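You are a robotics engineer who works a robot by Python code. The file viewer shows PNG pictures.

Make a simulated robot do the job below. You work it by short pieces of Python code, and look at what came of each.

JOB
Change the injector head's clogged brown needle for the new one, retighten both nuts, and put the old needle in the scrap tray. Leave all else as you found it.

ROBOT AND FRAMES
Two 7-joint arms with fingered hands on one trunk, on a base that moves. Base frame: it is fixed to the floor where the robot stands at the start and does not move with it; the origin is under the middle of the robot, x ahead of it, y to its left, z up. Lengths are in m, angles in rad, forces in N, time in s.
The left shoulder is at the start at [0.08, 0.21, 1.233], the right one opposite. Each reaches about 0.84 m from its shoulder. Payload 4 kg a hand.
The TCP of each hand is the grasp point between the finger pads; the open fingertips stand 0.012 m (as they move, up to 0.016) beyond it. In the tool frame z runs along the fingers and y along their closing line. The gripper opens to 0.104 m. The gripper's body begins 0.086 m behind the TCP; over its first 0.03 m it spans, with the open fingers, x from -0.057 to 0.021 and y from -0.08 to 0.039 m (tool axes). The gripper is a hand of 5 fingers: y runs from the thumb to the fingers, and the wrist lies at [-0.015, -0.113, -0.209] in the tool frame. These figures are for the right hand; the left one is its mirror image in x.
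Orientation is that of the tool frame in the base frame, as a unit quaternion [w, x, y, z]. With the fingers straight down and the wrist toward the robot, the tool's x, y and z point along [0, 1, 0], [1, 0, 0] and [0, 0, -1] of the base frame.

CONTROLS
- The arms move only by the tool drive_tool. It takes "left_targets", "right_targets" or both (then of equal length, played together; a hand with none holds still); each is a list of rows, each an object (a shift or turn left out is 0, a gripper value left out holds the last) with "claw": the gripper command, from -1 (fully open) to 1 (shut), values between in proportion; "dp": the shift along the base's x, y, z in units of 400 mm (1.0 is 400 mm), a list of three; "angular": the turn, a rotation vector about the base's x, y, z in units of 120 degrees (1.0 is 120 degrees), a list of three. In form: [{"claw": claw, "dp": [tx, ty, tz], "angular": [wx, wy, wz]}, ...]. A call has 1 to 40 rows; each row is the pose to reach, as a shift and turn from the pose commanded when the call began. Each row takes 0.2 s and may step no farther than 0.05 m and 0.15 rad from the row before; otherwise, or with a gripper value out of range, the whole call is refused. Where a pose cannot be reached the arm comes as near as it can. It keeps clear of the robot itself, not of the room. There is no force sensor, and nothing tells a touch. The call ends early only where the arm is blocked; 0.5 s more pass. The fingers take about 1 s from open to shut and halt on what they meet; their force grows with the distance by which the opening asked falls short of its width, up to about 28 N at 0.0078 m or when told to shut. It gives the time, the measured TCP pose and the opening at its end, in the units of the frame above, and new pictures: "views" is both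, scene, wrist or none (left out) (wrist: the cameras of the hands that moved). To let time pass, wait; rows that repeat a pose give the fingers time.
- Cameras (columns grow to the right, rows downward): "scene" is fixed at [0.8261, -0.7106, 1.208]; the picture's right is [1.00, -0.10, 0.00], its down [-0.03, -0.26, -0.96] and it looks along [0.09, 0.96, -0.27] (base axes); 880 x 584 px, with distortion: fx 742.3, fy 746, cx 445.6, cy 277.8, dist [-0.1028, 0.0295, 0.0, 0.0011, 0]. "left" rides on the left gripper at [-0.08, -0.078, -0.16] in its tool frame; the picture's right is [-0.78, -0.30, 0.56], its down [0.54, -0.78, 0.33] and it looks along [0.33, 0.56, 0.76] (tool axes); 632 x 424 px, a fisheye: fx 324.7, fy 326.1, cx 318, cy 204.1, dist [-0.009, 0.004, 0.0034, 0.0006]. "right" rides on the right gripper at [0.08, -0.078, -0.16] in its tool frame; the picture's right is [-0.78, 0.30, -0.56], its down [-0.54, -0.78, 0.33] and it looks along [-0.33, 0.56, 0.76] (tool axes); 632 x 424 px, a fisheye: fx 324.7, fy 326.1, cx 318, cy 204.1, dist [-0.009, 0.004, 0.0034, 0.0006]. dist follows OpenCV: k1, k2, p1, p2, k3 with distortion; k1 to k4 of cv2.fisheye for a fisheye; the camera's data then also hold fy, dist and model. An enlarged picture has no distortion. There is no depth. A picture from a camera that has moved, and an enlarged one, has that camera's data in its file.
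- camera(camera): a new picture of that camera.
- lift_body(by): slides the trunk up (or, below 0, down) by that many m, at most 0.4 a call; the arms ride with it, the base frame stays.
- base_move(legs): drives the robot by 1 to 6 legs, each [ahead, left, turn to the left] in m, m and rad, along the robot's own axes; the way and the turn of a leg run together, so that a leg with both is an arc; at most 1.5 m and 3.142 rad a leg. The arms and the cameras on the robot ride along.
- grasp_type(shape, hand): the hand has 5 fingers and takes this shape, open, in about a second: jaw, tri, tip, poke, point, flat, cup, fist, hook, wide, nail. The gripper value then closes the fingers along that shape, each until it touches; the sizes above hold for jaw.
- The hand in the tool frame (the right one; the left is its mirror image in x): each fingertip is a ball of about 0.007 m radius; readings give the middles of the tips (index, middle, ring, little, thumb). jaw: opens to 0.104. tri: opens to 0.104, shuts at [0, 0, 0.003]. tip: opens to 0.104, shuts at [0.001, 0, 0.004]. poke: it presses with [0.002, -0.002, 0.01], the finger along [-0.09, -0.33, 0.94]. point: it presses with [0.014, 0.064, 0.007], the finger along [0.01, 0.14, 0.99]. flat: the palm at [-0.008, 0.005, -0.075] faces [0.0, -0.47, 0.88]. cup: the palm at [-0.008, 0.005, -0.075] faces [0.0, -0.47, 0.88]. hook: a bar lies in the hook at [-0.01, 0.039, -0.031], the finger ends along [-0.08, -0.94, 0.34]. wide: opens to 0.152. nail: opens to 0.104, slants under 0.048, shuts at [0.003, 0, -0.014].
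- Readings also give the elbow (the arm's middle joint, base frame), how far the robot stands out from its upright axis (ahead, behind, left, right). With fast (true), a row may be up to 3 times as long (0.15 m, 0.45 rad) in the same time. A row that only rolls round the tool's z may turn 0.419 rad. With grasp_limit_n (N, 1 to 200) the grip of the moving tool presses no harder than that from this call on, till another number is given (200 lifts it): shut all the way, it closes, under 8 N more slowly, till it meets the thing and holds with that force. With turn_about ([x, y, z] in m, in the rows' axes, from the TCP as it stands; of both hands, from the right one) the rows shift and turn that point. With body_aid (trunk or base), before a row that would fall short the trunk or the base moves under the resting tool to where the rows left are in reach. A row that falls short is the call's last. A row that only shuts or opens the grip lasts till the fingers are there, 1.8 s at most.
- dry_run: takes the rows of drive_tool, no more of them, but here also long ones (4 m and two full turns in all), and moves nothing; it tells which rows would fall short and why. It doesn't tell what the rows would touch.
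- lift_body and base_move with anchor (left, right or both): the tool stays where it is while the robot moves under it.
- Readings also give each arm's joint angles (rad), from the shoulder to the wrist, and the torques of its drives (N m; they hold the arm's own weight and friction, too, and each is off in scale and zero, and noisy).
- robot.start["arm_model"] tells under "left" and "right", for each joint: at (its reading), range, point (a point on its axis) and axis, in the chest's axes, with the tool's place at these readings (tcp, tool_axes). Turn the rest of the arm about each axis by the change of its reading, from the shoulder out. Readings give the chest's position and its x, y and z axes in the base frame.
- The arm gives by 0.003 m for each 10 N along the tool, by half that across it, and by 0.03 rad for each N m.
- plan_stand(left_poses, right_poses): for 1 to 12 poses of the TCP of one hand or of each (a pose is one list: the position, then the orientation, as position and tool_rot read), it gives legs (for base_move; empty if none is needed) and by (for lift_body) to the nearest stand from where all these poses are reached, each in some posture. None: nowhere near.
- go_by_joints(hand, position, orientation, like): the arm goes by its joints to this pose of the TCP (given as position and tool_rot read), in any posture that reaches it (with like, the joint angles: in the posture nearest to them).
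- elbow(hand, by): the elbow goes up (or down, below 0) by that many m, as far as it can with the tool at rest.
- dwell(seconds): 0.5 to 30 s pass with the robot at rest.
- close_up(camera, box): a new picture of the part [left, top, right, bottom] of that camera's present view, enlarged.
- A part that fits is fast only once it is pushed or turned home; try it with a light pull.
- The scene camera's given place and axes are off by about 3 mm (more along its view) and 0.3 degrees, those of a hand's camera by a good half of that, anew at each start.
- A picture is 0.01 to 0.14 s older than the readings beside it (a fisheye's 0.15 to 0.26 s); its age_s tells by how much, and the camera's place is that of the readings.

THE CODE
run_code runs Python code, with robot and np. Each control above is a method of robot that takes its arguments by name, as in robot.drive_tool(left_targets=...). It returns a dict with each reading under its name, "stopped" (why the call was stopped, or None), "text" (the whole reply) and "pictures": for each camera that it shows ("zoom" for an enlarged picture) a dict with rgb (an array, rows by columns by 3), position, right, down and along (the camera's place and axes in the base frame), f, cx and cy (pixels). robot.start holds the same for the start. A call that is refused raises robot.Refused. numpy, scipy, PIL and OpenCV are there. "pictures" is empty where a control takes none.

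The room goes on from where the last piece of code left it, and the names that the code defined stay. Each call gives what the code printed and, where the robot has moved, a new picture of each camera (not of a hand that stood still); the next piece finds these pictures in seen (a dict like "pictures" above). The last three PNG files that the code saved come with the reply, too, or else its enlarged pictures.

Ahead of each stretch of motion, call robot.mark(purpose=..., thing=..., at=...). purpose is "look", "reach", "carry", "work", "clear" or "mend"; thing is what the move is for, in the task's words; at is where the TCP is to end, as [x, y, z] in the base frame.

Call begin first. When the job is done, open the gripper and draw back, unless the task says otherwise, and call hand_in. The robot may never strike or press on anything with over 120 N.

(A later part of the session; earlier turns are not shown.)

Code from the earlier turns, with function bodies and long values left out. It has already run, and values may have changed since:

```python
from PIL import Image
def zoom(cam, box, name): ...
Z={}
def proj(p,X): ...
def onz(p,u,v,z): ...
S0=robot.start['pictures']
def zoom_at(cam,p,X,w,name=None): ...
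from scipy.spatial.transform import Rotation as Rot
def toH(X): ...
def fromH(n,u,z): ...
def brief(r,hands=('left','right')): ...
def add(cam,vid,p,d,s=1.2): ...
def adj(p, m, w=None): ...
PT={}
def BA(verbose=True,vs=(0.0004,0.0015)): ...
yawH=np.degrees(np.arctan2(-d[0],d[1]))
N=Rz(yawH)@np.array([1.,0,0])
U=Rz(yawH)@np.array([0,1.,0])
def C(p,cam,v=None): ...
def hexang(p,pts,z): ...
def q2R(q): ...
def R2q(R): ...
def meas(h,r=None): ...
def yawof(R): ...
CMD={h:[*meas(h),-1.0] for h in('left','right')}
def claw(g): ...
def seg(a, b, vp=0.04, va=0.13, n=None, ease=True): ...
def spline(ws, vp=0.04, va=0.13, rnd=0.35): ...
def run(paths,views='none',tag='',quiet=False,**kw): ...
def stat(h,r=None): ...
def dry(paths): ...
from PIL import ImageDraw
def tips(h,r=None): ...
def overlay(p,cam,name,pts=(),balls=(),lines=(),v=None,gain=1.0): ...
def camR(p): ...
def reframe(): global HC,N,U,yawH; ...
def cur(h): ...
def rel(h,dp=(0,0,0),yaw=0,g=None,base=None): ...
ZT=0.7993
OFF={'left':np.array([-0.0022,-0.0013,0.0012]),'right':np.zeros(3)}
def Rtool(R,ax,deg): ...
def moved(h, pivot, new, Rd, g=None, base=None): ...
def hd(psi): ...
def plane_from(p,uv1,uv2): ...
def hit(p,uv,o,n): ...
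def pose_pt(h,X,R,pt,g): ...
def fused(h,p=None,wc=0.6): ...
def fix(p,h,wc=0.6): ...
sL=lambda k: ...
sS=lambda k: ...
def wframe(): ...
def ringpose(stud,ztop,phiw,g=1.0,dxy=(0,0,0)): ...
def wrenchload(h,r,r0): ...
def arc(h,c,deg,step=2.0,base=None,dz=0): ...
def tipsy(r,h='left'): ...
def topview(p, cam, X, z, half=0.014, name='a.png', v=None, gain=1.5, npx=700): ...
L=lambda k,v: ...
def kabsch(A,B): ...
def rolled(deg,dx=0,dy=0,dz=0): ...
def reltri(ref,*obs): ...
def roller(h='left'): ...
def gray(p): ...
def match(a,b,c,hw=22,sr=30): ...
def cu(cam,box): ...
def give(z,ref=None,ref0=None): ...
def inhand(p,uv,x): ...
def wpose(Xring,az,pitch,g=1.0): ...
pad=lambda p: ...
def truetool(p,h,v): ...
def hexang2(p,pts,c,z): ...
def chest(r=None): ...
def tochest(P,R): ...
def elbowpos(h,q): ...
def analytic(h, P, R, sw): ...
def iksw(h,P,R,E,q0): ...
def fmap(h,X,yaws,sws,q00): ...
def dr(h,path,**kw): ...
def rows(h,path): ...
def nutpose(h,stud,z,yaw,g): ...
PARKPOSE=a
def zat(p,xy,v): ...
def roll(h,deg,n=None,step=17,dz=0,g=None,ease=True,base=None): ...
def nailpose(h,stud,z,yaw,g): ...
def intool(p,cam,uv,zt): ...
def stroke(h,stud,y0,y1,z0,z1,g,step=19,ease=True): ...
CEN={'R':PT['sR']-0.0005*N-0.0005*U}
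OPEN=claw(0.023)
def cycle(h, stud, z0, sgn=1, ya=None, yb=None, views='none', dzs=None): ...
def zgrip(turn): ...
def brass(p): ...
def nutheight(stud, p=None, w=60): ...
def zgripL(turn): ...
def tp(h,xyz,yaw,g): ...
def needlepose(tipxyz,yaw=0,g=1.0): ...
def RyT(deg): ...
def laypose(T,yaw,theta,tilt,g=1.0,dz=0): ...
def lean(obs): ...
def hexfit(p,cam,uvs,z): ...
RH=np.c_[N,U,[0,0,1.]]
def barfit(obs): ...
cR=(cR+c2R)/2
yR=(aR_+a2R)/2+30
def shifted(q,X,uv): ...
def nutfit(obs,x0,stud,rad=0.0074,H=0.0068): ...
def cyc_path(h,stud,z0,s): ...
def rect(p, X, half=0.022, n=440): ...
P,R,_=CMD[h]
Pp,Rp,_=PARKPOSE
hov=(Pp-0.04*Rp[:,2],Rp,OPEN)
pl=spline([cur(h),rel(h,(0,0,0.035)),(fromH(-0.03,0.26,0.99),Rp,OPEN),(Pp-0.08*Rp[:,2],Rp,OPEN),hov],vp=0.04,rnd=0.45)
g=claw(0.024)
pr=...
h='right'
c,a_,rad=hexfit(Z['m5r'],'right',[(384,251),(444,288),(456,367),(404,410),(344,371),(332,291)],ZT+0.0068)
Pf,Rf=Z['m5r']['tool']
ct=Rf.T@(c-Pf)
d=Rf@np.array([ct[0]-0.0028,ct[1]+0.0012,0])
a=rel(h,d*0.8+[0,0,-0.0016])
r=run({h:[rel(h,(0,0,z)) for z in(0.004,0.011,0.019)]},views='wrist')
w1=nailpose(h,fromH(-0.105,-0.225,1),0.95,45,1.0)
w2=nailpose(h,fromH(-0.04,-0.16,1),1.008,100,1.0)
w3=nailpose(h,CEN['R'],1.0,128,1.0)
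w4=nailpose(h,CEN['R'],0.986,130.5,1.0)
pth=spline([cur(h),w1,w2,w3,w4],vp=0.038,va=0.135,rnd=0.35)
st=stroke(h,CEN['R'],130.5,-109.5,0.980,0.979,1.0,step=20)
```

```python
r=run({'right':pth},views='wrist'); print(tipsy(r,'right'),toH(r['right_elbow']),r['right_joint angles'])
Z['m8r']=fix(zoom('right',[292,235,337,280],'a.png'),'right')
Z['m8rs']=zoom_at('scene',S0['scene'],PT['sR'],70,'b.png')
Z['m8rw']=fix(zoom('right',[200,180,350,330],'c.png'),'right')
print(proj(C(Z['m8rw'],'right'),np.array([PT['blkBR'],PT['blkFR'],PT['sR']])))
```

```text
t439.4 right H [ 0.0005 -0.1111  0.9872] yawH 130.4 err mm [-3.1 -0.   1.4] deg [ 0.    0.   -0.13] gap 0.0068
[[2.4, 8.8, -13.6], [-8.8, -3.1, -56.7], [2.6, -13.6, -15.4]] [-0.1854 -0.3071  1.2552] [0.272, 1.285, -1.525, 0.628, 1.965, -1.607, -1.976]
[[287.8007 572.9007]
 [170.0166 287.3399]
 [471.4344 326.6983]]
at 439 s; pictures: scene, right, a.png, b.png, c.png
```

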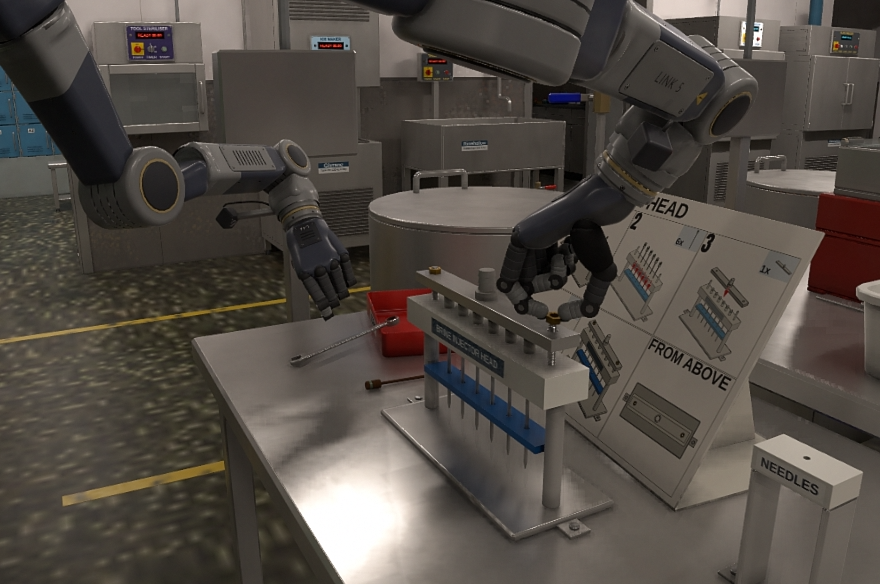

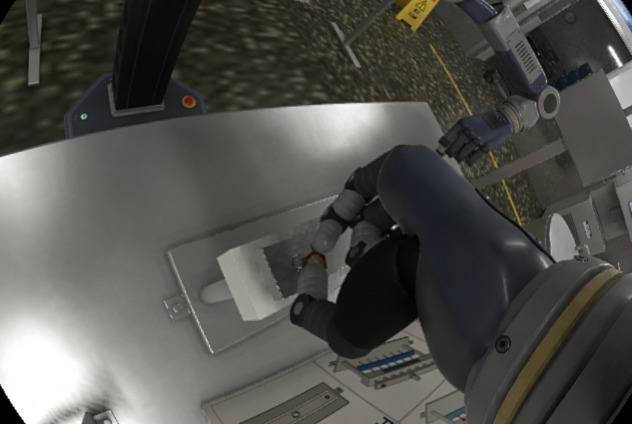

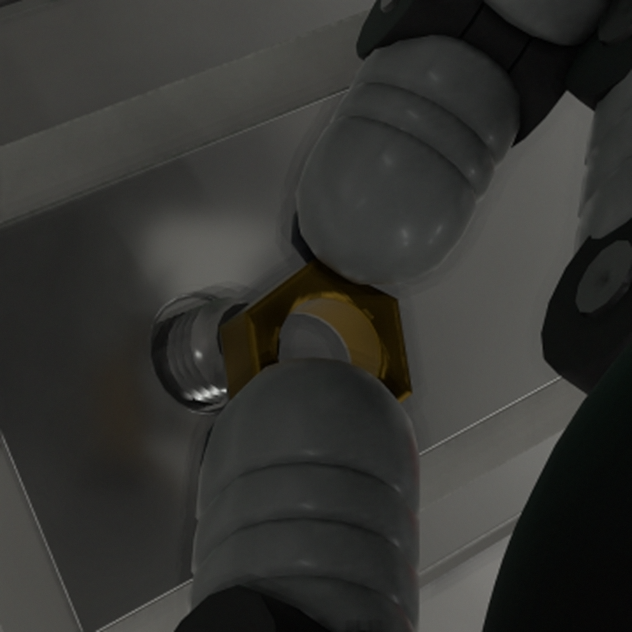

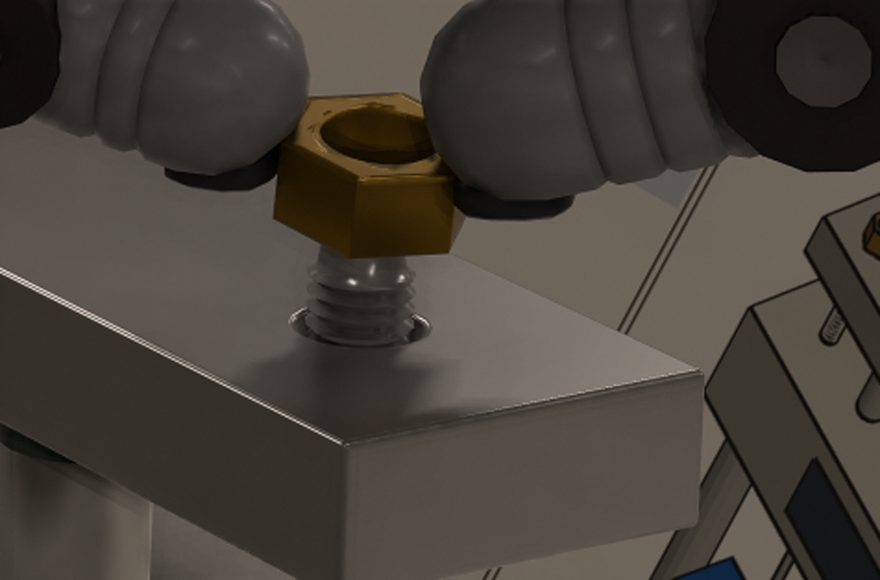

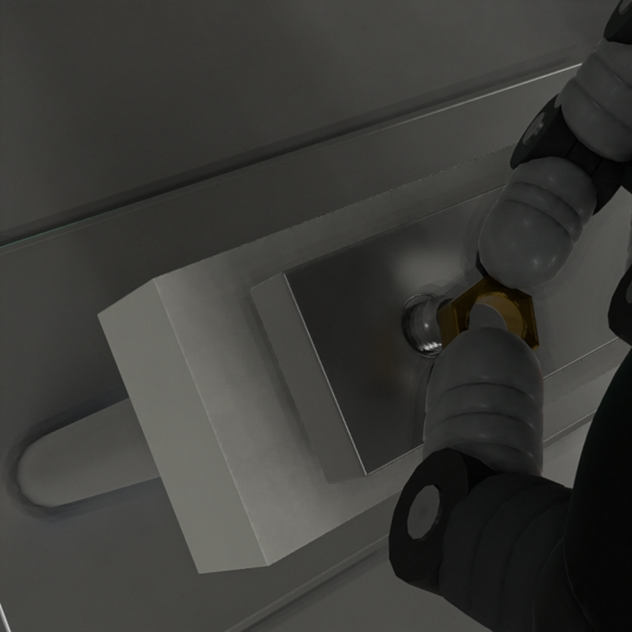

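```python
qw=C(Z['m8rw'],'right')
dq=(shifted(qw,PT['blkFR'],(155,278))['position']+shifted(qw,PT['blkBR'],(268,565))['position'])/2-qw['position']; print(np.round(RH.T@dq*1000,1))
qz=dict(C(Z['m8r'],'right')); qz['position']=qz['position']+dq
qs=shifted(C(Z['m15R'],'scene'),PT['sR'],(362,241))
obs=[(qz,0,(309,264)),(qz,0,(398,298)),(qz,0,(411,392)),(qz,0,(249,311)),(qz,1,(220,325)),
     (qs,0,(357,180)),(qs,1,(353,257)),(qs,0,(283,141)),(qs,1,(273,217)),(qs,0,(456,177)),(qs,1,(448,253)),(qs,0,(402,92)),(qs,0,(309,97))]
x=nutfit(obs,[0.0,0,0.005,0.1,0.1,np.radians(100)],PT['sR'])
print(proj(qz,PT['sR']))
```

```text
[2.4 1.8 0.8]
rms 0.21 ks [(1, 0), (0, 0), (5, 0), (2, 0), (2, 1), (2, 0), (2, 1), (1, 0), (1, 1), (3, 0), (3, 1), (5, 0), (0, 0)] 
bottom centre - stud top (n,u,z) [3.4 3.3 0.3] tilt about n,u [10.5 -2.7] corner angle 101.8
[249.0006 339.4512]
at 439 s; pictures: none, as the robot has not moved
```

```python
def nutlines(x,stud,rad=0.0074,H=0.0068):
    Rn=Rot.from_rotvec([x[3],x[4],0])*Rot.from_rotvec([0,0,x[5]]); L=[]
    W=lambda v: stud+RH@(x[:3]+Rn.apply(v))
    for z in(H/2,-H/2):
        L.append([W([rad*np.cos(t),rad*np.sin(t),z]) for t in np.radians(np.arange(0,361,60))])
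    L.append([W([0.0042*np.cos(t),0.0042*np.sin(t),H/2]) for t in np.radians(np.arange(0,361,20))])
    return L
def circ(c,r): return [c+r*np.array([np.cos(t),np.sin(t),0]) for t in np.radians(np.arange(0,361,15))]
def draw(p,q,name,lines,balls=(),gain=2):
    im=Image.fromarray(np.clip(p['rgb']*float(gain),0,255).astype('uint8')); d=ImageDraw.Draw(im)
    for Ls in lines: d.line([tuple(v) for v in proj(q,np.array(Ls))],fill=(0,255,255))
    for X,rad in balls:
        dd=X-q['position']; dd/=np.linalg.norm(dd); a=np.cross(dd,[0,0,1.]); a/=np.linalg.norm(a); b=np.cross(dd,a)
        d.line([tuple(v) for v in proj(q,np.array([X+rad*(np.cos(t)*a+np.sin(t)*b) for t in np.linspace(0,2*np.pi,40)]))],fill=(255,0,255))
    im.save(name)
Pf,Rf=Z['m8r']['tool']; T=[Pf+dq+Rf@np.array(t) for t in([0.003,0.0095,-0.0133],[0.0026,-0.014,-0.015])]
L=nutlines(x,PT['sR'])+[circ(PT['sR'],0.003),circ(PT['sR']-[0,0,0.0063],0.004)]
draw(Z['m8r'],qz,'a.png',L,[(t,0.007) for t in T],2.5); draw(Z['m8rs'],qs,'b.png',L,[(t,0.007) for t in T],1.6)
print(toH(Pf),toH(Pf+dq),[toH(t) for t in T], np.round(Rf.T@(PT['sR']+RH@x[:3]-Pf-dq)*1000,1))
```

```text
[ 0.0007 -0.1121  0.9861] [ 0.0031 -0.1102  0.987 ] [array([-0.0053, -0.105 ,  1.0003]), array([ 0.0102, -0.1226,  1.002 ])] [ 1.3 -1.8 -4.5]
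at 439 s; pictures: a.png, b.png
```

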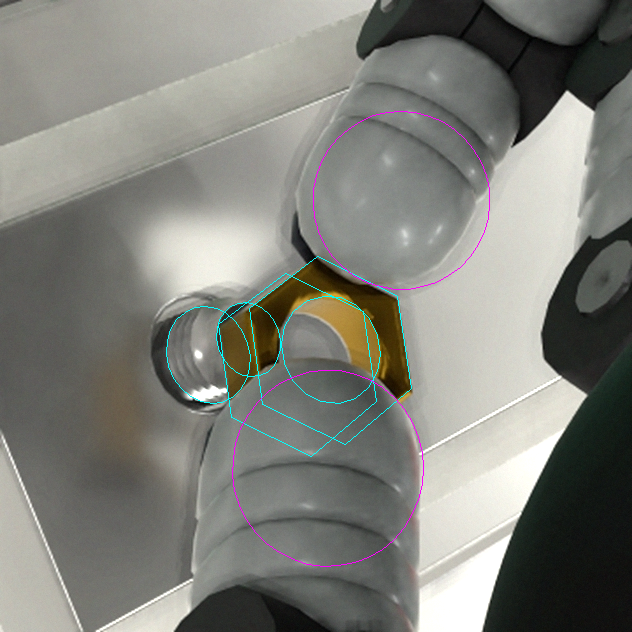

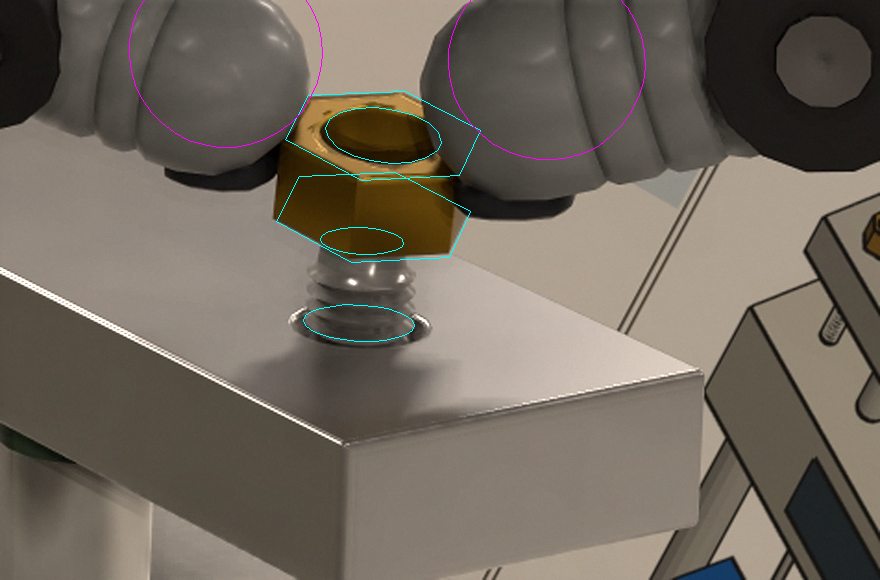

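```python
h='right'
r=run({h:[rel(h,(0,0,0.002)),rel(h,-0.0033*N-0.0032*U+[0,0,0.002]),rel(h,-0.0033*N-0.0032*U+[0,0,0.0012])]},views='wrist'); print(tipsy(r,h))
Z['m9r']=fix(zoom('right',[292,235,337,280],'a.png'),'right')
Z['m9rs']=zoom_at('scene',S0['scene'],PT['sR'],70,'b.png')
Z['m9rw']=fix(zoom('right',[200,180,350,330],'c.png'),'right')
Image.fromarray(np.clip(Z['m9r']['rgb']*2.5,0,255).astype('uint8')).save('a.png')
```

```text
t440.7 right H [-0.0013 -0.1135  0.9879] yawH 130.4 err mm [-2.   1.3  0.9] deg [ 0.04  0.16 -0.13] gap 0.0068
[[2.7, 9.5, -12.9], [-8.8, -3.1, -56.7], [2.6, -13.6, -15.4]]
at 441 s; pictures: scene, right, b.png, c.png, a.png
```

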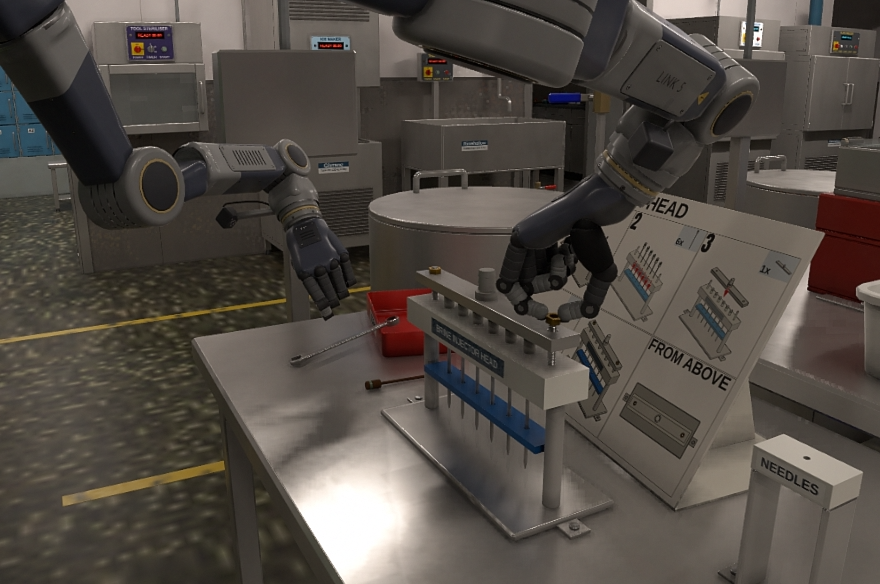

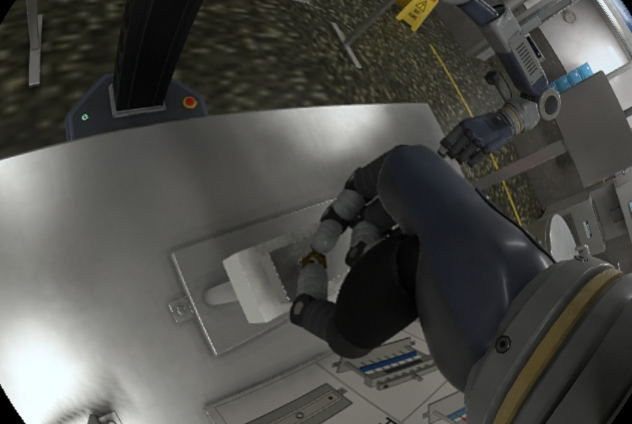

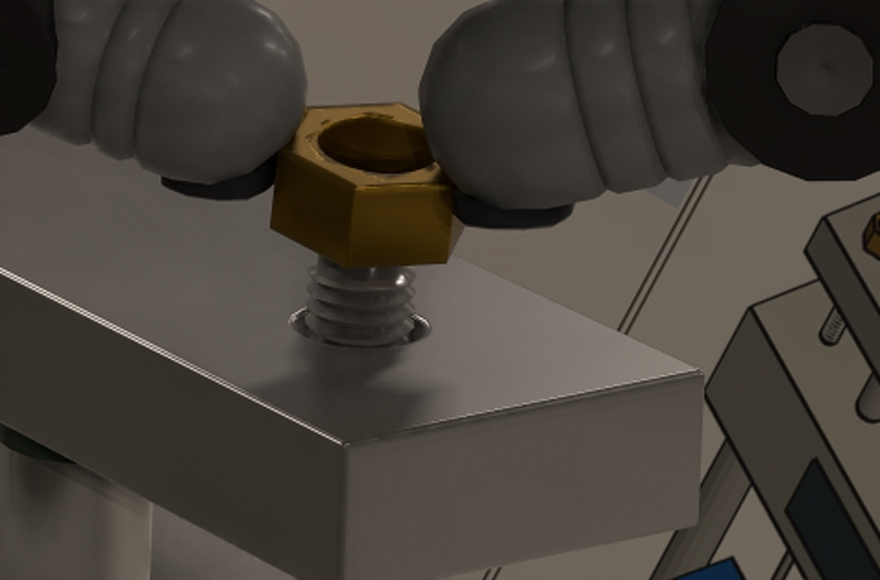

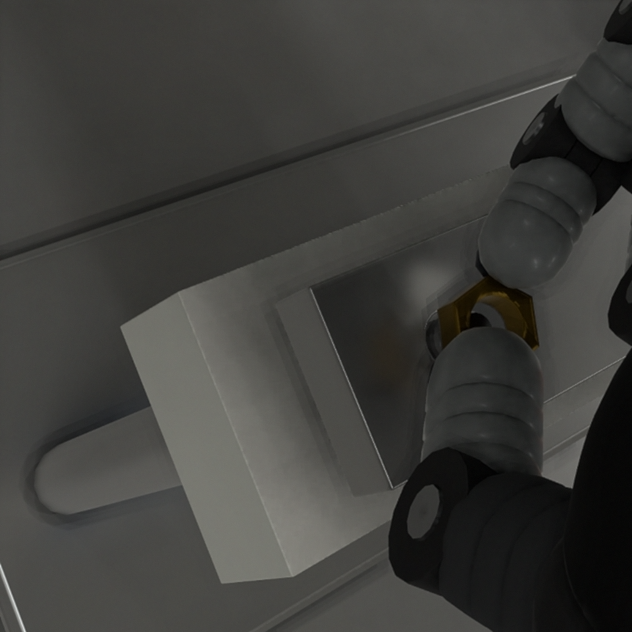

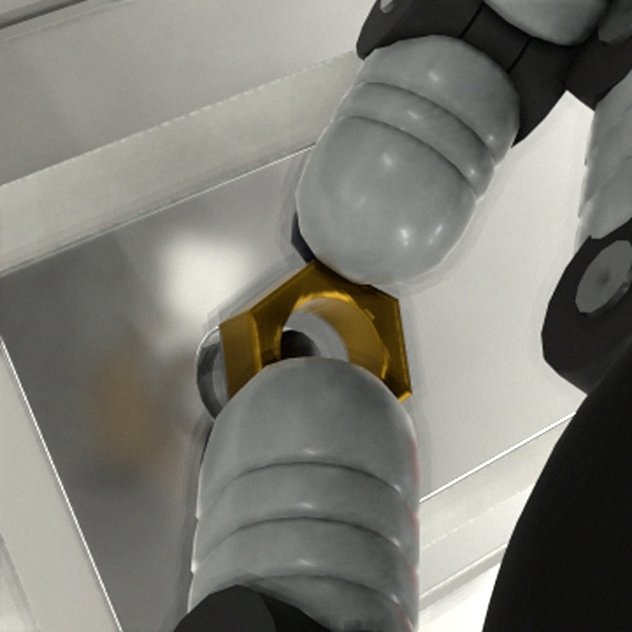

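```python
qw=C(Z['m9rw'],'right')
dq=(shifted(qw,PT['blkFR'],(178,291))['position']+shifted(qw,PT['blkBR'],(293,575))['position'])/2-qw['position']; print(np.round(RH.T@dq*1000,1))
qz=dict(C(Z['m9r'],'right')); qz['position']=qz['position']+dq
obs=[(qz,0,(311,262)),(qz,0,(398,298)),(qz,0,(411,394)),(qz,0,(250,309)),(qz,1,(220,325)),
     (qs,0,(354,189)),(qs,1,(351,266)),(qs,0,(281,151)),(qs,1,(271,227)),(qs,0,(454,186)),(qs,1,(446,263)),(qs,0,(399,102)),(qs,0,(306,106))]
x=nutfit(obs,[0.0,0,0.005,0.1,0.1,np.radians(100)],PT['sR'])
print(proj(qz,PT['sR']))
L=nutlines(x,PT['sR'])+[circ(PT['sR'],0.003),circ(PT['sR']-[0,0,0.0063],0.004)]
draw(Z['m9r'],qz,'a.png',L,[],2.5)
```

```text
[1.8 1.3 0.6]
rms 0.16 ks [(1, 0), (0, 0), (5, 0), (2, 0), (2, 1), (2, 0), (2, 1), (1, 0), (1, 1), (3, 0), (3, 1), (5, 0), (0, 0)] 
bottom centre - stud top (n,u,z) [ 0.2 -0.5  1.3] tilt about n,u [ 9.7 -2.7] corner angle 101.5
[291.4773 365.1307]
at 441 s; pictures: a.png
```

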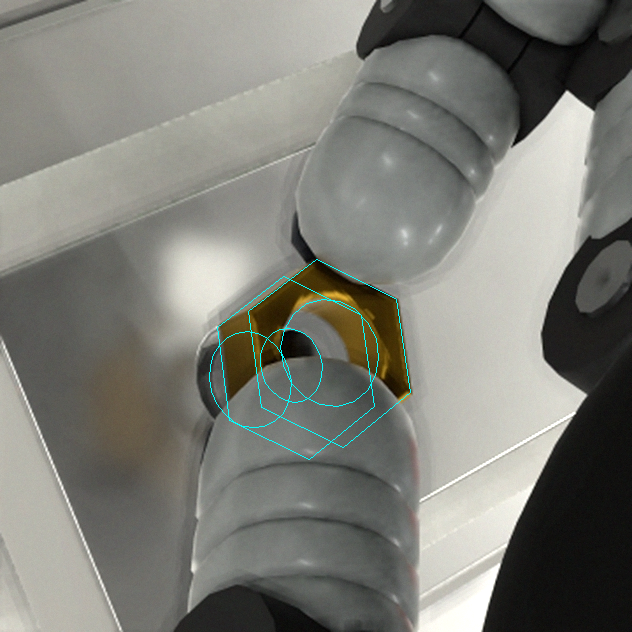

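```python
h='right'; d=0.0008*U
r=run({h:[rel(h,d*0.5+[0,0,-0.0015]),rel(h,d+[0,0,-0.003]),rel(h,d+[0,0,-0.0045]),rel(h,d+[0,0,-0.0052])]},views='wrist'); print(tipsy(r,h))
Z['m10r']=fix(cu('right',[292,235,337,280]),'right')
Z['m10rs']=zoom_at('scene',S0['scene'],PT['sR'],70,'b.png')
Image.fromarray(np.clip(Z['m10r']['rgb']*2.5,0,255).astype('uint8')).save('a.png')
```

```text
t441.6 right H [-0.0019 -0.1144  0.9831] yawH 130.4 err mm [-1.9 -0.6  1.3] deg [ 0.1   0.06 -0.13] gap 0.0072
[[3.9, 9.9, -12.6], [-8.8, -3.1, -56.7], [2.6, -13.6, -15.4]]
at 442 s; pictures: scene, right, b.png, a.png
```

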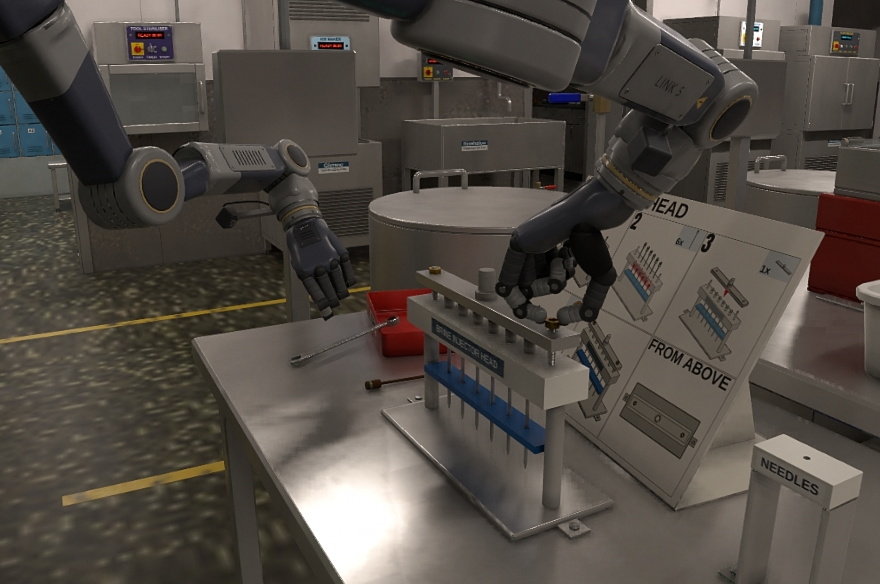

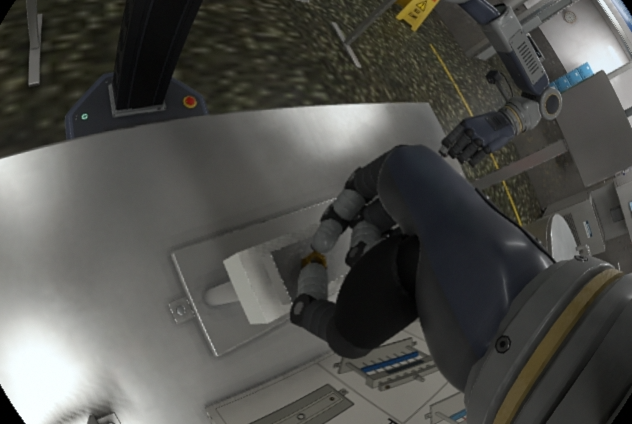

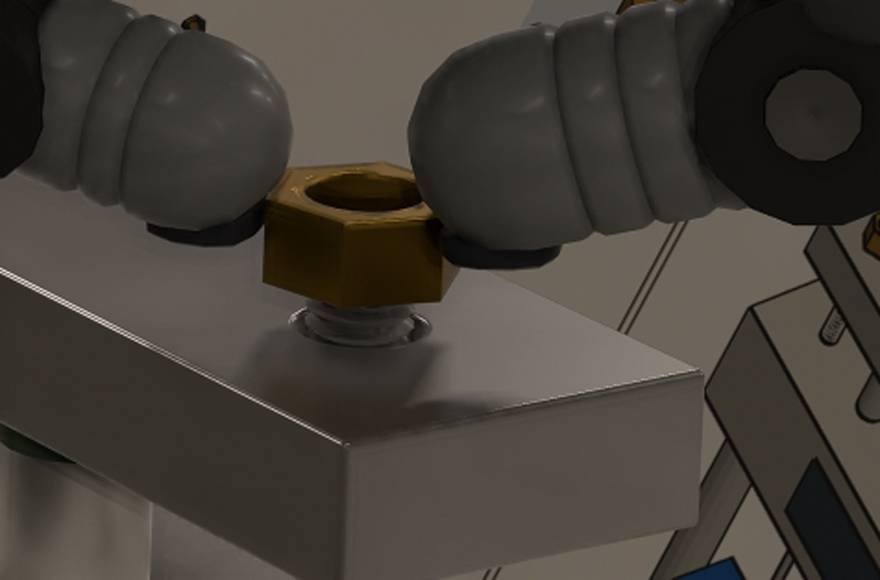

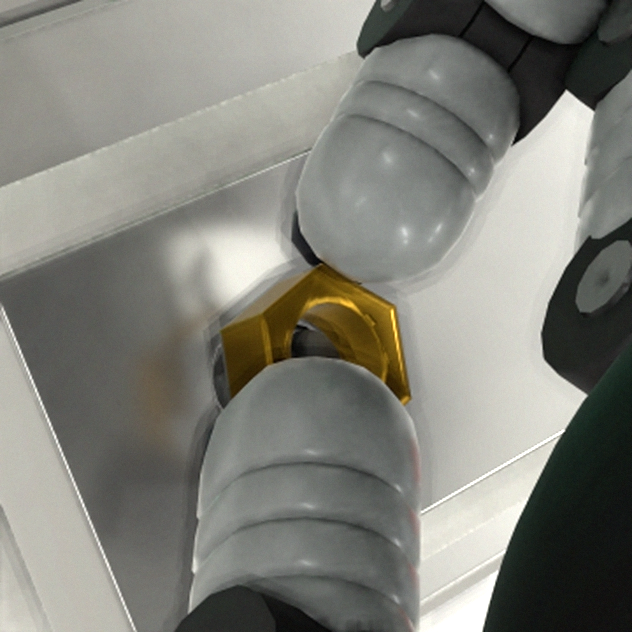

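```python
h='right'; P,R,_=CMD[h]; z0=P[2]+OFF[h][2]
d0=P-nailpose(h,CEN['R'],z0,130.5,1)[0]; print(z0,RH.T@d0)
st=stroke(h,CEN['R'],130.5,-109.5,z0,z0-0.0018,1.0,step=18)
st=[(p[0]+d0*max(0,1-(i+1)/8),p[1],p[2]) for i,p in enumerate(st)]
print(dr(h,st))
robot.mark(purpose='work',thing='right clamp nut (screw on)',at=[float(CEN['R'][0]),float(CEN['R'][1]),0.976])
r=run({h:st},views='wrist'); print(tipsy(r,h),toH(r['right_elbow']),r['right_joint angles'])
Z['m11rs']=zoom_at('scene',S0['scene'],PT['sR'],70,'b.png')
Z['m11r']=fix(cu('right',[292,235,337,280]),'right')
Image.fromarray(np.clip(Z['m11r']['rgb']*2.0,0,255).astype('uint8')).save('a.png')
```

```text
0.9820000000000003 [-0.0033 -0.0024  0.    ]
every row is in reach
t445.0 right H [-0.0036 -0.1171  0.9823] yawH -109.5 err mm [-0.7 -2.1  2.3] deg [0.   0.   0.04] gap 0.0073
[[3.0, 10.0, -12.7], [-8.8, -3.1, -56.7], [3.1, -13.7, -14.6]] [-0.182  -0.2277  1.2201] [-0.014, 1.178, -1.349, 0.803, 0.838, -2.025, 2.637]
at 445 s; pictures: scene, right, b.png, a.png
```

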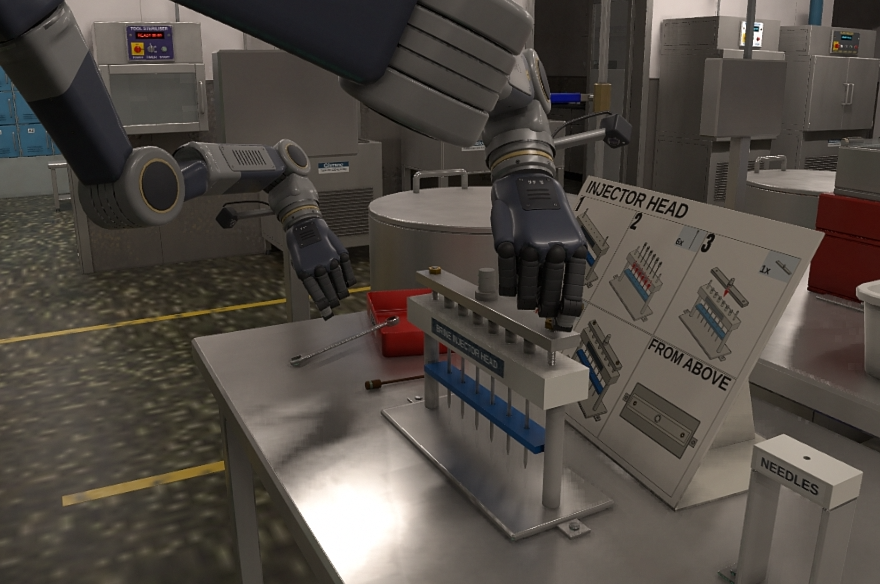

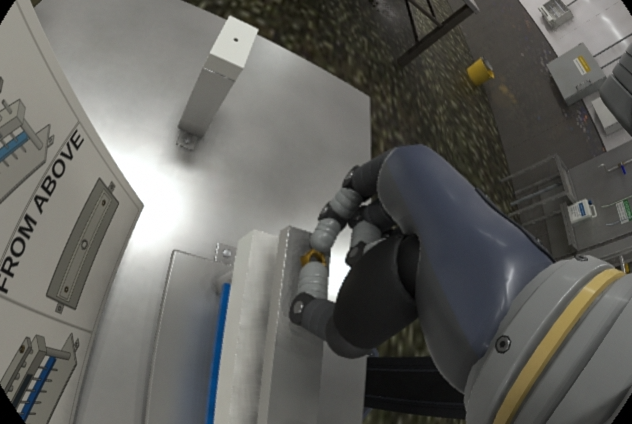

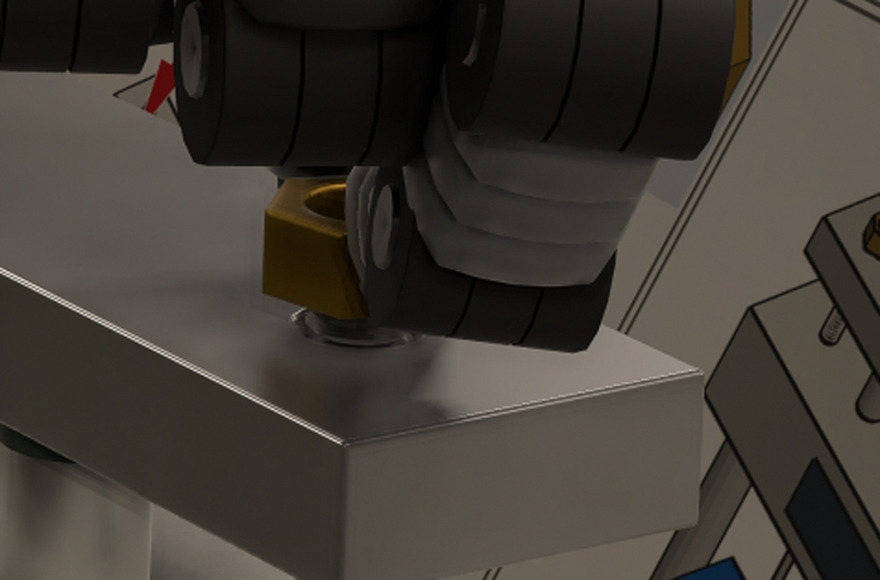

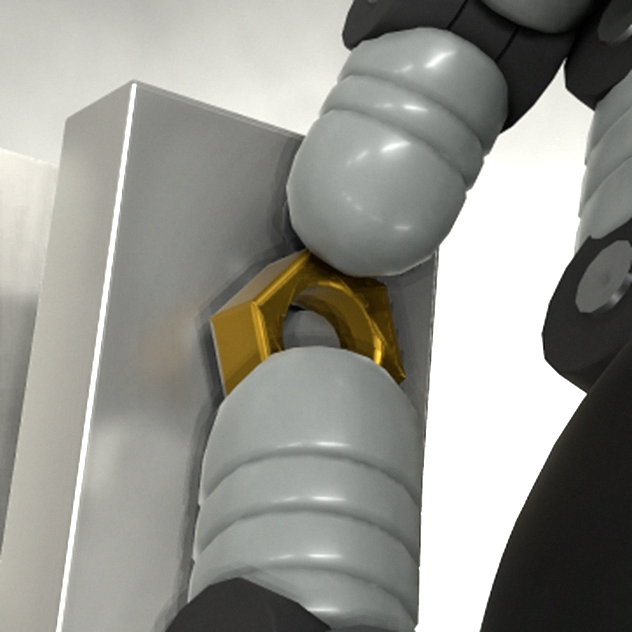

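```python
h='right'; ims=[]
for z,dz in((0.9793,-0.0008),(0.9785,-0.0006),(0.9779,-0.0005)):
    r=cycle(h,CEN['R'],z,sgn=-1,dzs=dz)
    ims.append(np.hstack([zoom_at('scene',S0['scene'],PT['sR'],70)['rgb'][130:500,150:750],cu('right',[292,235,337,280])['rgb'][130:500,100:500]]))
Image.fromarray(np.clip(np.vstack(ims)*1.6,0,255).astype('uint8')).save('a.png')
```

```text
t 454.8 gap 0.0087 0.0091 tips [3.4, 11.4, -14.6] [1.8, -12.9, -15.8] elbow [-0.185  -0.2271  1.2208]
t 463.3 gap 0.0099 0.0091 tips [3.5, 10.5, -14.2] [1.9, -13.7, -16.3] elbow [-0.1845 -0.2264  1.2161]
t 472.4 gap 0.009 0.0091 tips [4.4, 10.0, -12.8] [1.9, -12.4, -15.8] elbow [-0.1864 -0.2253  1.2187]
at 472 s; pictures: scene, right, a.png
```

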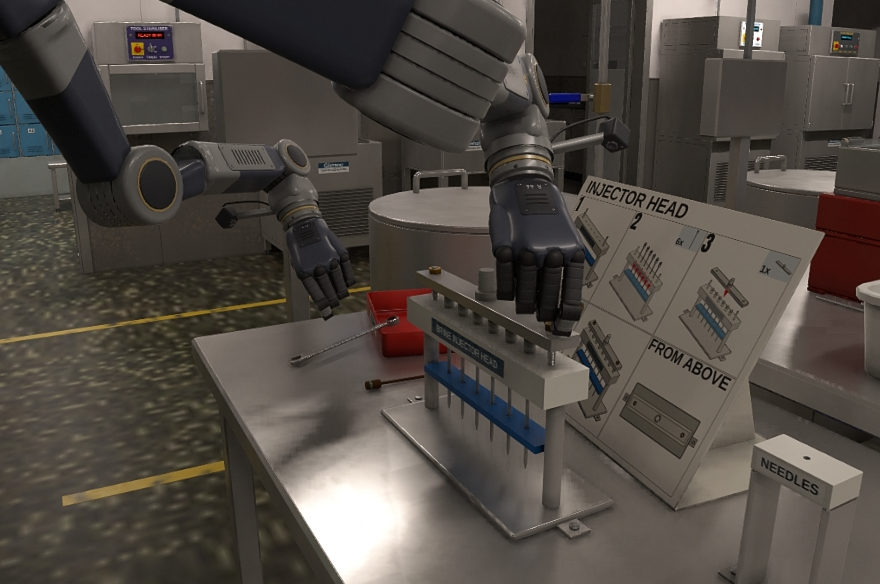

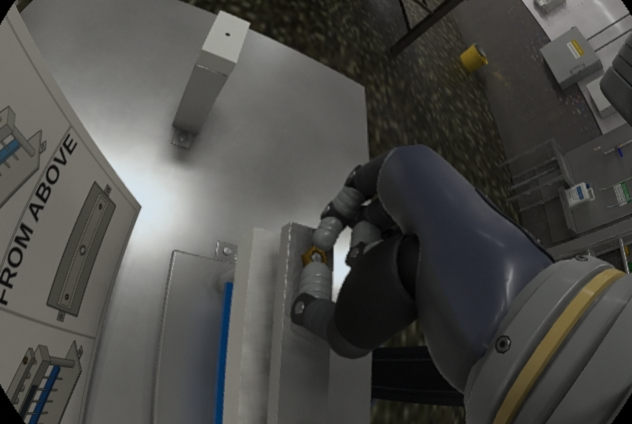

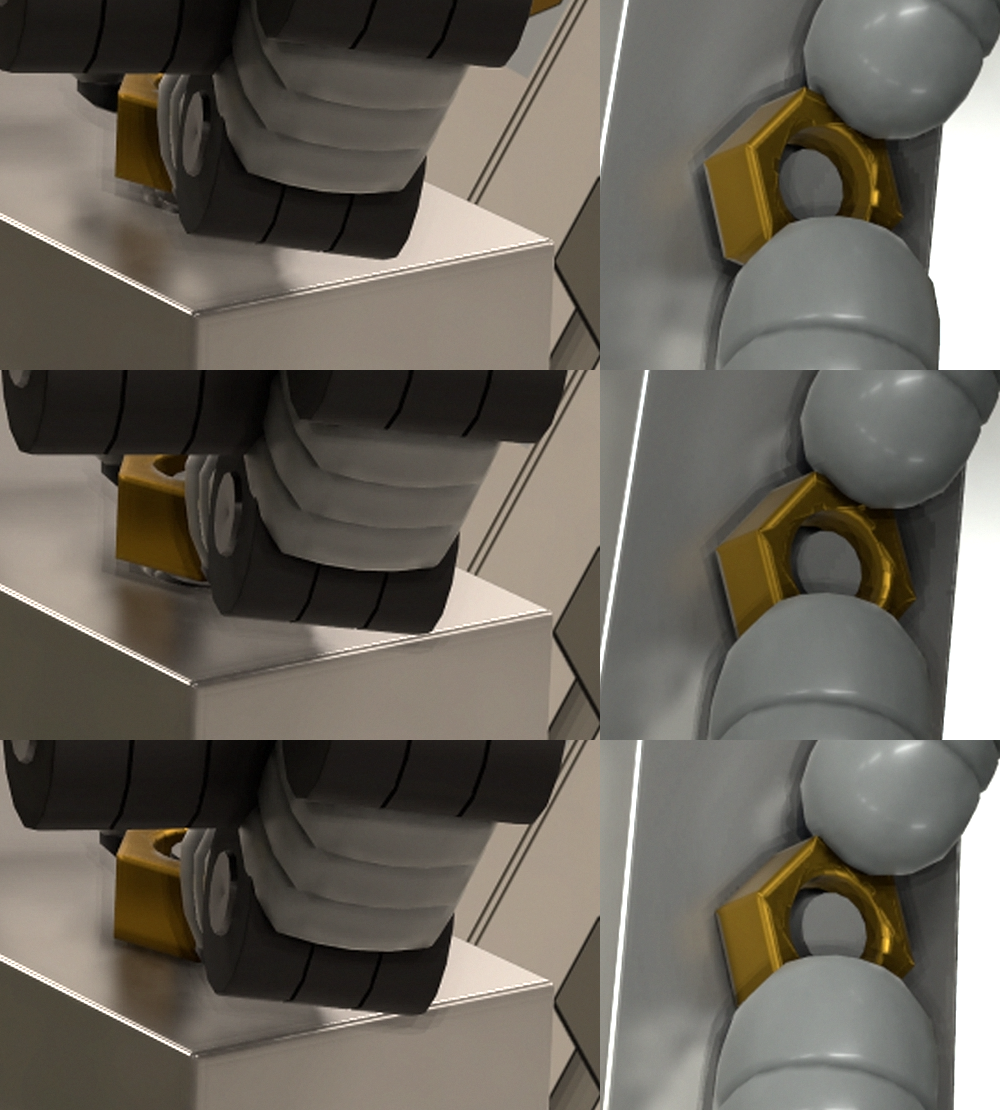

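```python
h='right'; ims=[]
for z,dz in((0.9774,-0.0007),(0.9767,-0.0006)):
    r=cycle(h,CEN['R'],z,sgn=-1,dzs=dz)
    Z['m13rs']=zoom_at('scene',S0['scene'],PT['sR'],70); Z['m13r']=fix(cu('right',[292,235,337,280]),'right')
    ims.append(np.hstack([Z['m13rs']['rgb'][130:500,150:750],Z['m13r']['rgb'][130:500,100:500]]))
Image.fromarray(np.clip(np.vstack(ims)*1.6,0,255).astype('uint8')).save('a.png')
Z['m17L']=zoom_at('scene',S0['scene'],PT['sL'],70)
A=np.hstack([rect(Z['nL'],PT['sL']-[0,0,0.005],0.026,600),rect(Z['m17L'],PT['sL']-[0,0,0.005],0.026,600)])
B=np.hstack([rect(Z['nR'],PT['sR']-[0,0,0.005],0.026,600),rect(Z['m13rs'],PT['sR']-[0,0,0.005],0.026,600)])
Image.fromarray(np.clip(np.vstack([A[150:500],B[150:550]])*1.5,0,255).astype('uint8')).save('b.png')
```

```text
t 481.5 gap 0.008 0.008 tips [2.8, 10.8, -13.4] [1.5, -12.9, -16.1] elbow [-0.1854 -0.2252  1.2217]
t 490.8 gap 0.0084 0.0083 tips [4.8, 11.2, -13.2] [2.9, -12.8, -14.1] elbow [-0.1881 -0.226   1.2182]
at 491 s; pictures: scene, a.png, b.png
```

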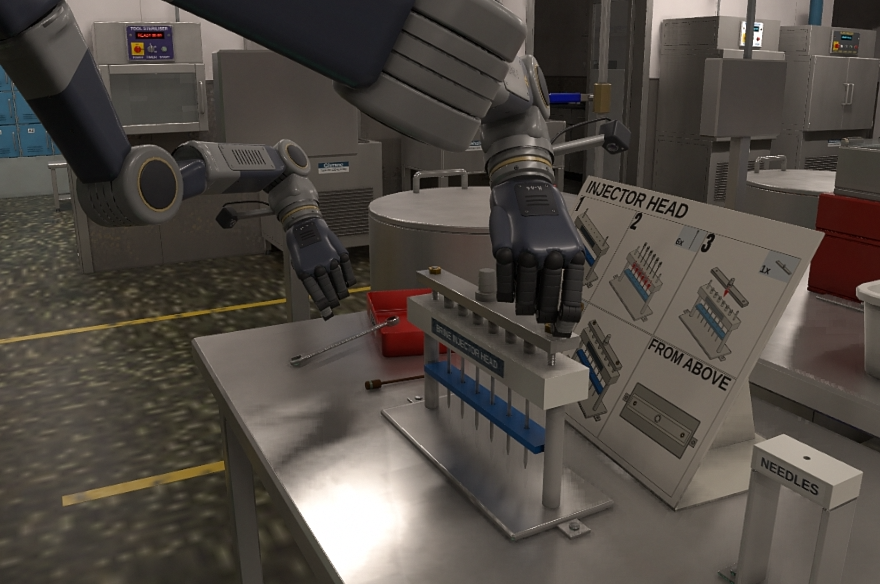

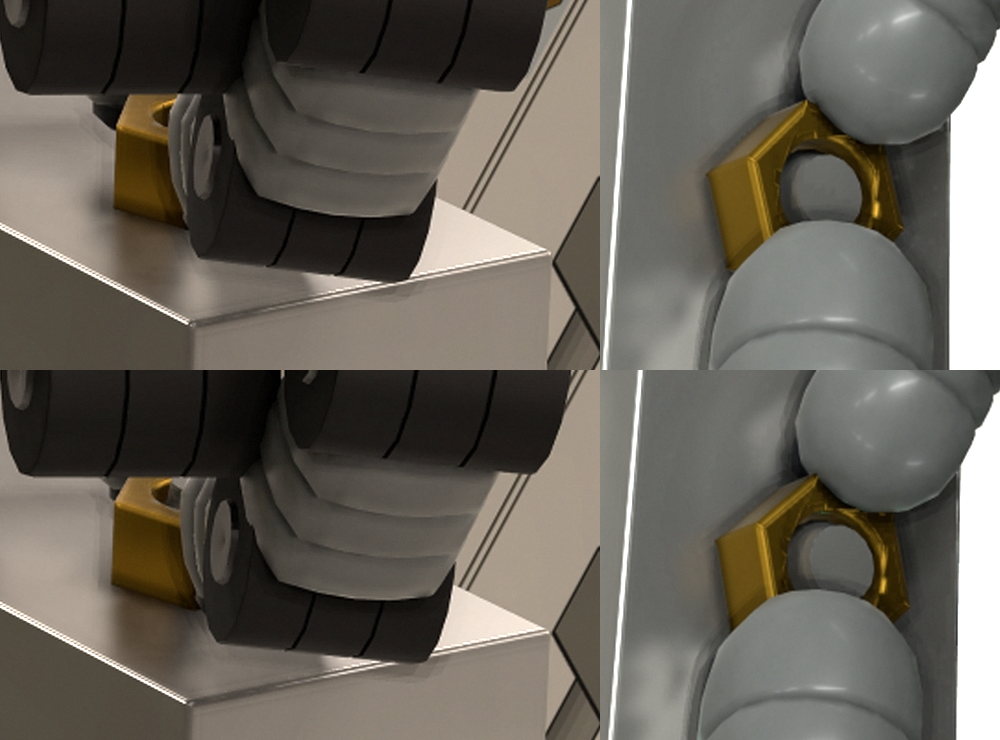

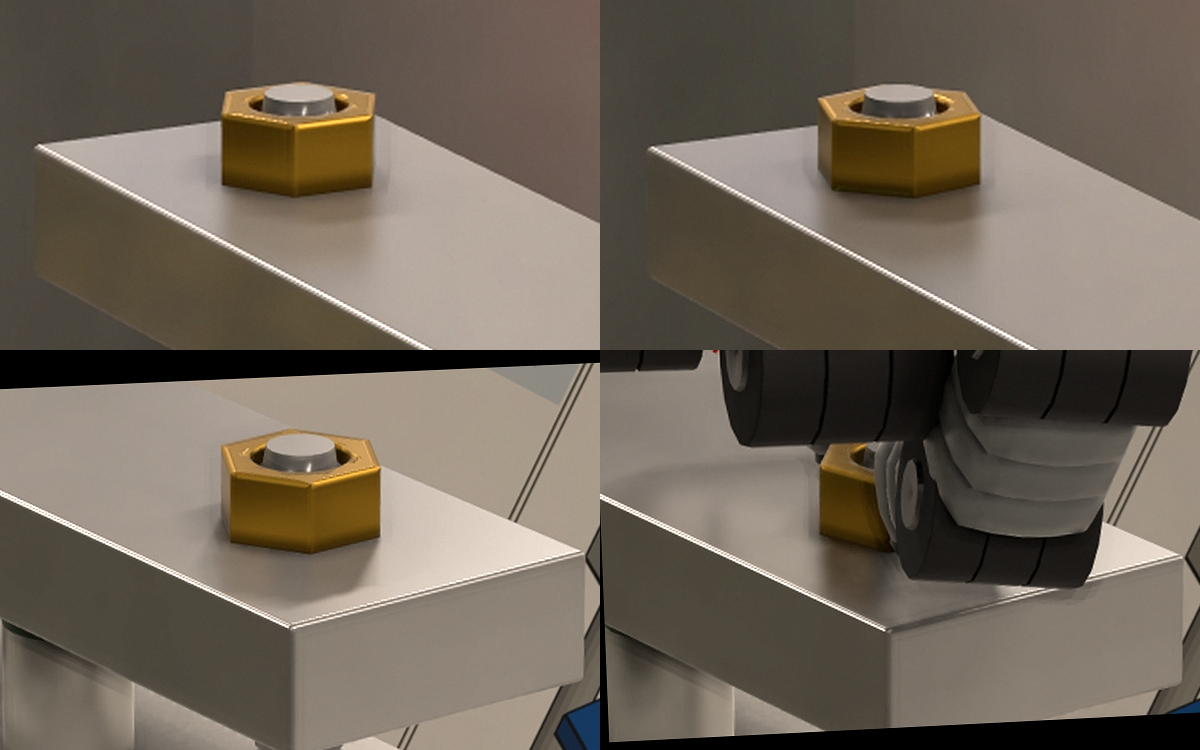

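```python
h='right'; P,R,_=CMD[h]; zz=0.9762
pth=[(P,R,OPEN)]+stroke(h,CEN['R'],-109.5,70.5,zz,zz,OPEN,step=22); pth+=[(pth[-1][0],pth[-1][1],1.0)]
r=run({h:pth},quiet=True); print(r['right_finger_gap'])
def snap(): return np.vstack([cu('right',[292,235,337,280])['rgb'][130:500,100:500],rect(zoom_at('scene',S0['scene'],PT['sR'],70),PT['sR']-[0,0,0.005],0.020,400)])
ims=[snap()]
r=run({h:stroke(h,CEN['R'],70.5,25.5,zz,zz,1.0,step=15)}); print(tipsy(r,h)); ims.append(snap())
Image.fromarray(np.clip(np.hstack(ims)*1.6,0,255).astype('uint8')).save('a.png')
```

```text
0.0084
t497.6 right H [ 0.003  -0.1195  0.9761] yawH 25.4 err mm [-0.5 -1.7  0.1] deg [ 0.02 -0.26 -0.15] gap 0.0081
[[2.3, 9.8, -13.6], [-7.6, -3.2, -56.9], [0.9, -12.3, -15.7]]
at 498 s; pictures: scene, right, a.png
```

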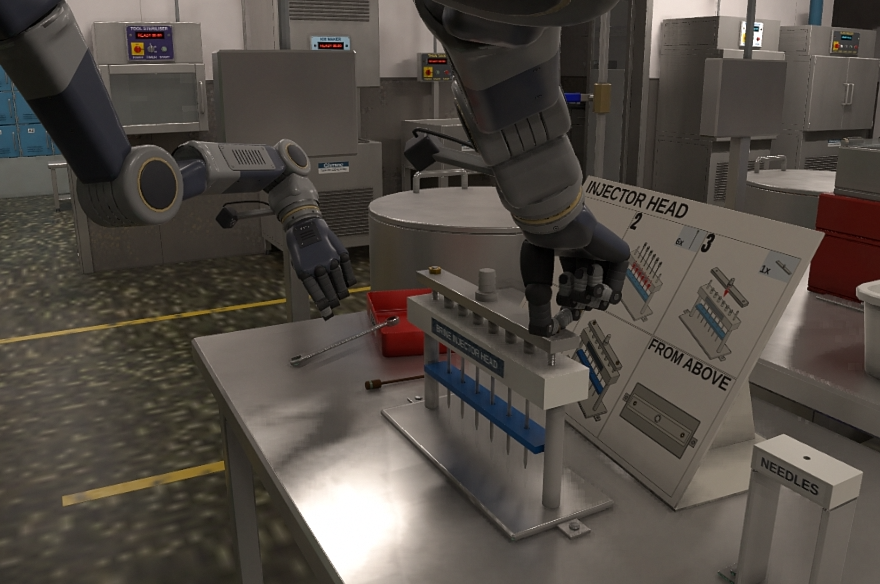

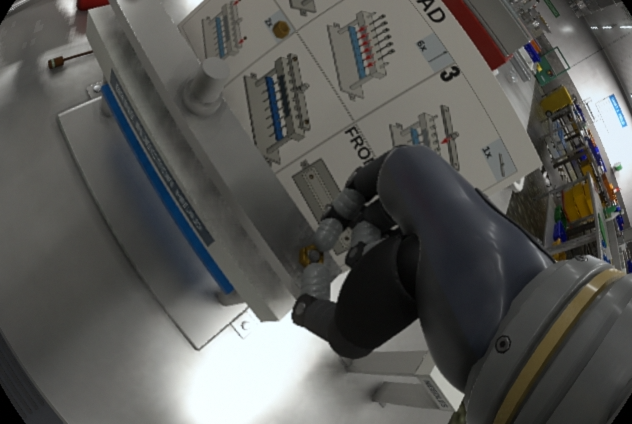

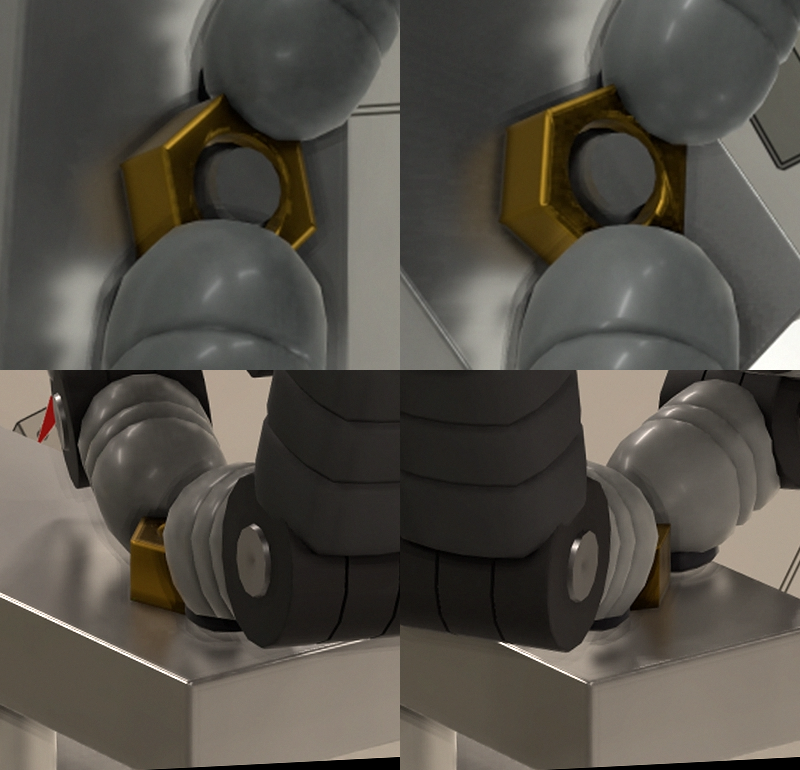

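```python
h='right'; P,R,_=CMD[h]
Z['m14r']=fix(cu('right',[292,235,337,280]),'right')
q=C(Z['m14r'],'right')
print(hexfit(Z['m14r'],'right',[(316,215),(250,237),(243,333),(385,360),(387,277)],0.987)[1:])
pts=[(316,215),(250,237),(243,333),(385,360),(387,277)]
X=np.array([onz(q,u,v,0.987) for u,v in pts]); 
for i,j in((1,2),(0,1),(3,4)):
    d=X[j]-X[i]; print('edge',np.degrees(np.arctan2(d@U,d@N))%60,np.linalg.norm(d))
q=C(Z['m13r'],'right'); X=np.array([onz(q,u,v,0.987) for u,v in((317,233),(256,283),(272,352))])
for i,j in((0,1),(1,2)):
    d=X[j]-X[i]; print('before: edge',np.degrees(np.arctan2(d@U,d@N))%60,np.linalg.norm(d))
Image.fromarray(np.clip(np.hstack([Z['m13r']['rgb'],Z['m14r']['rgb']])*1.8,0,255).astype('uint8')).save('a.png')
```

```text
(np.float64(-15.300074369176441), np.float64(0.007072641745236116))
edge 42.63477533133448 0.007541219694251983
edge 40.81507709312868 0.006620911997578375
edge 44.113649803551766 0.0066709318273934165
before: edge 42.43738941597074 0.0073415489078752574
before: edge 47.76575241358002 0.005336118337457221
at 498 s; pictures: a.png
```

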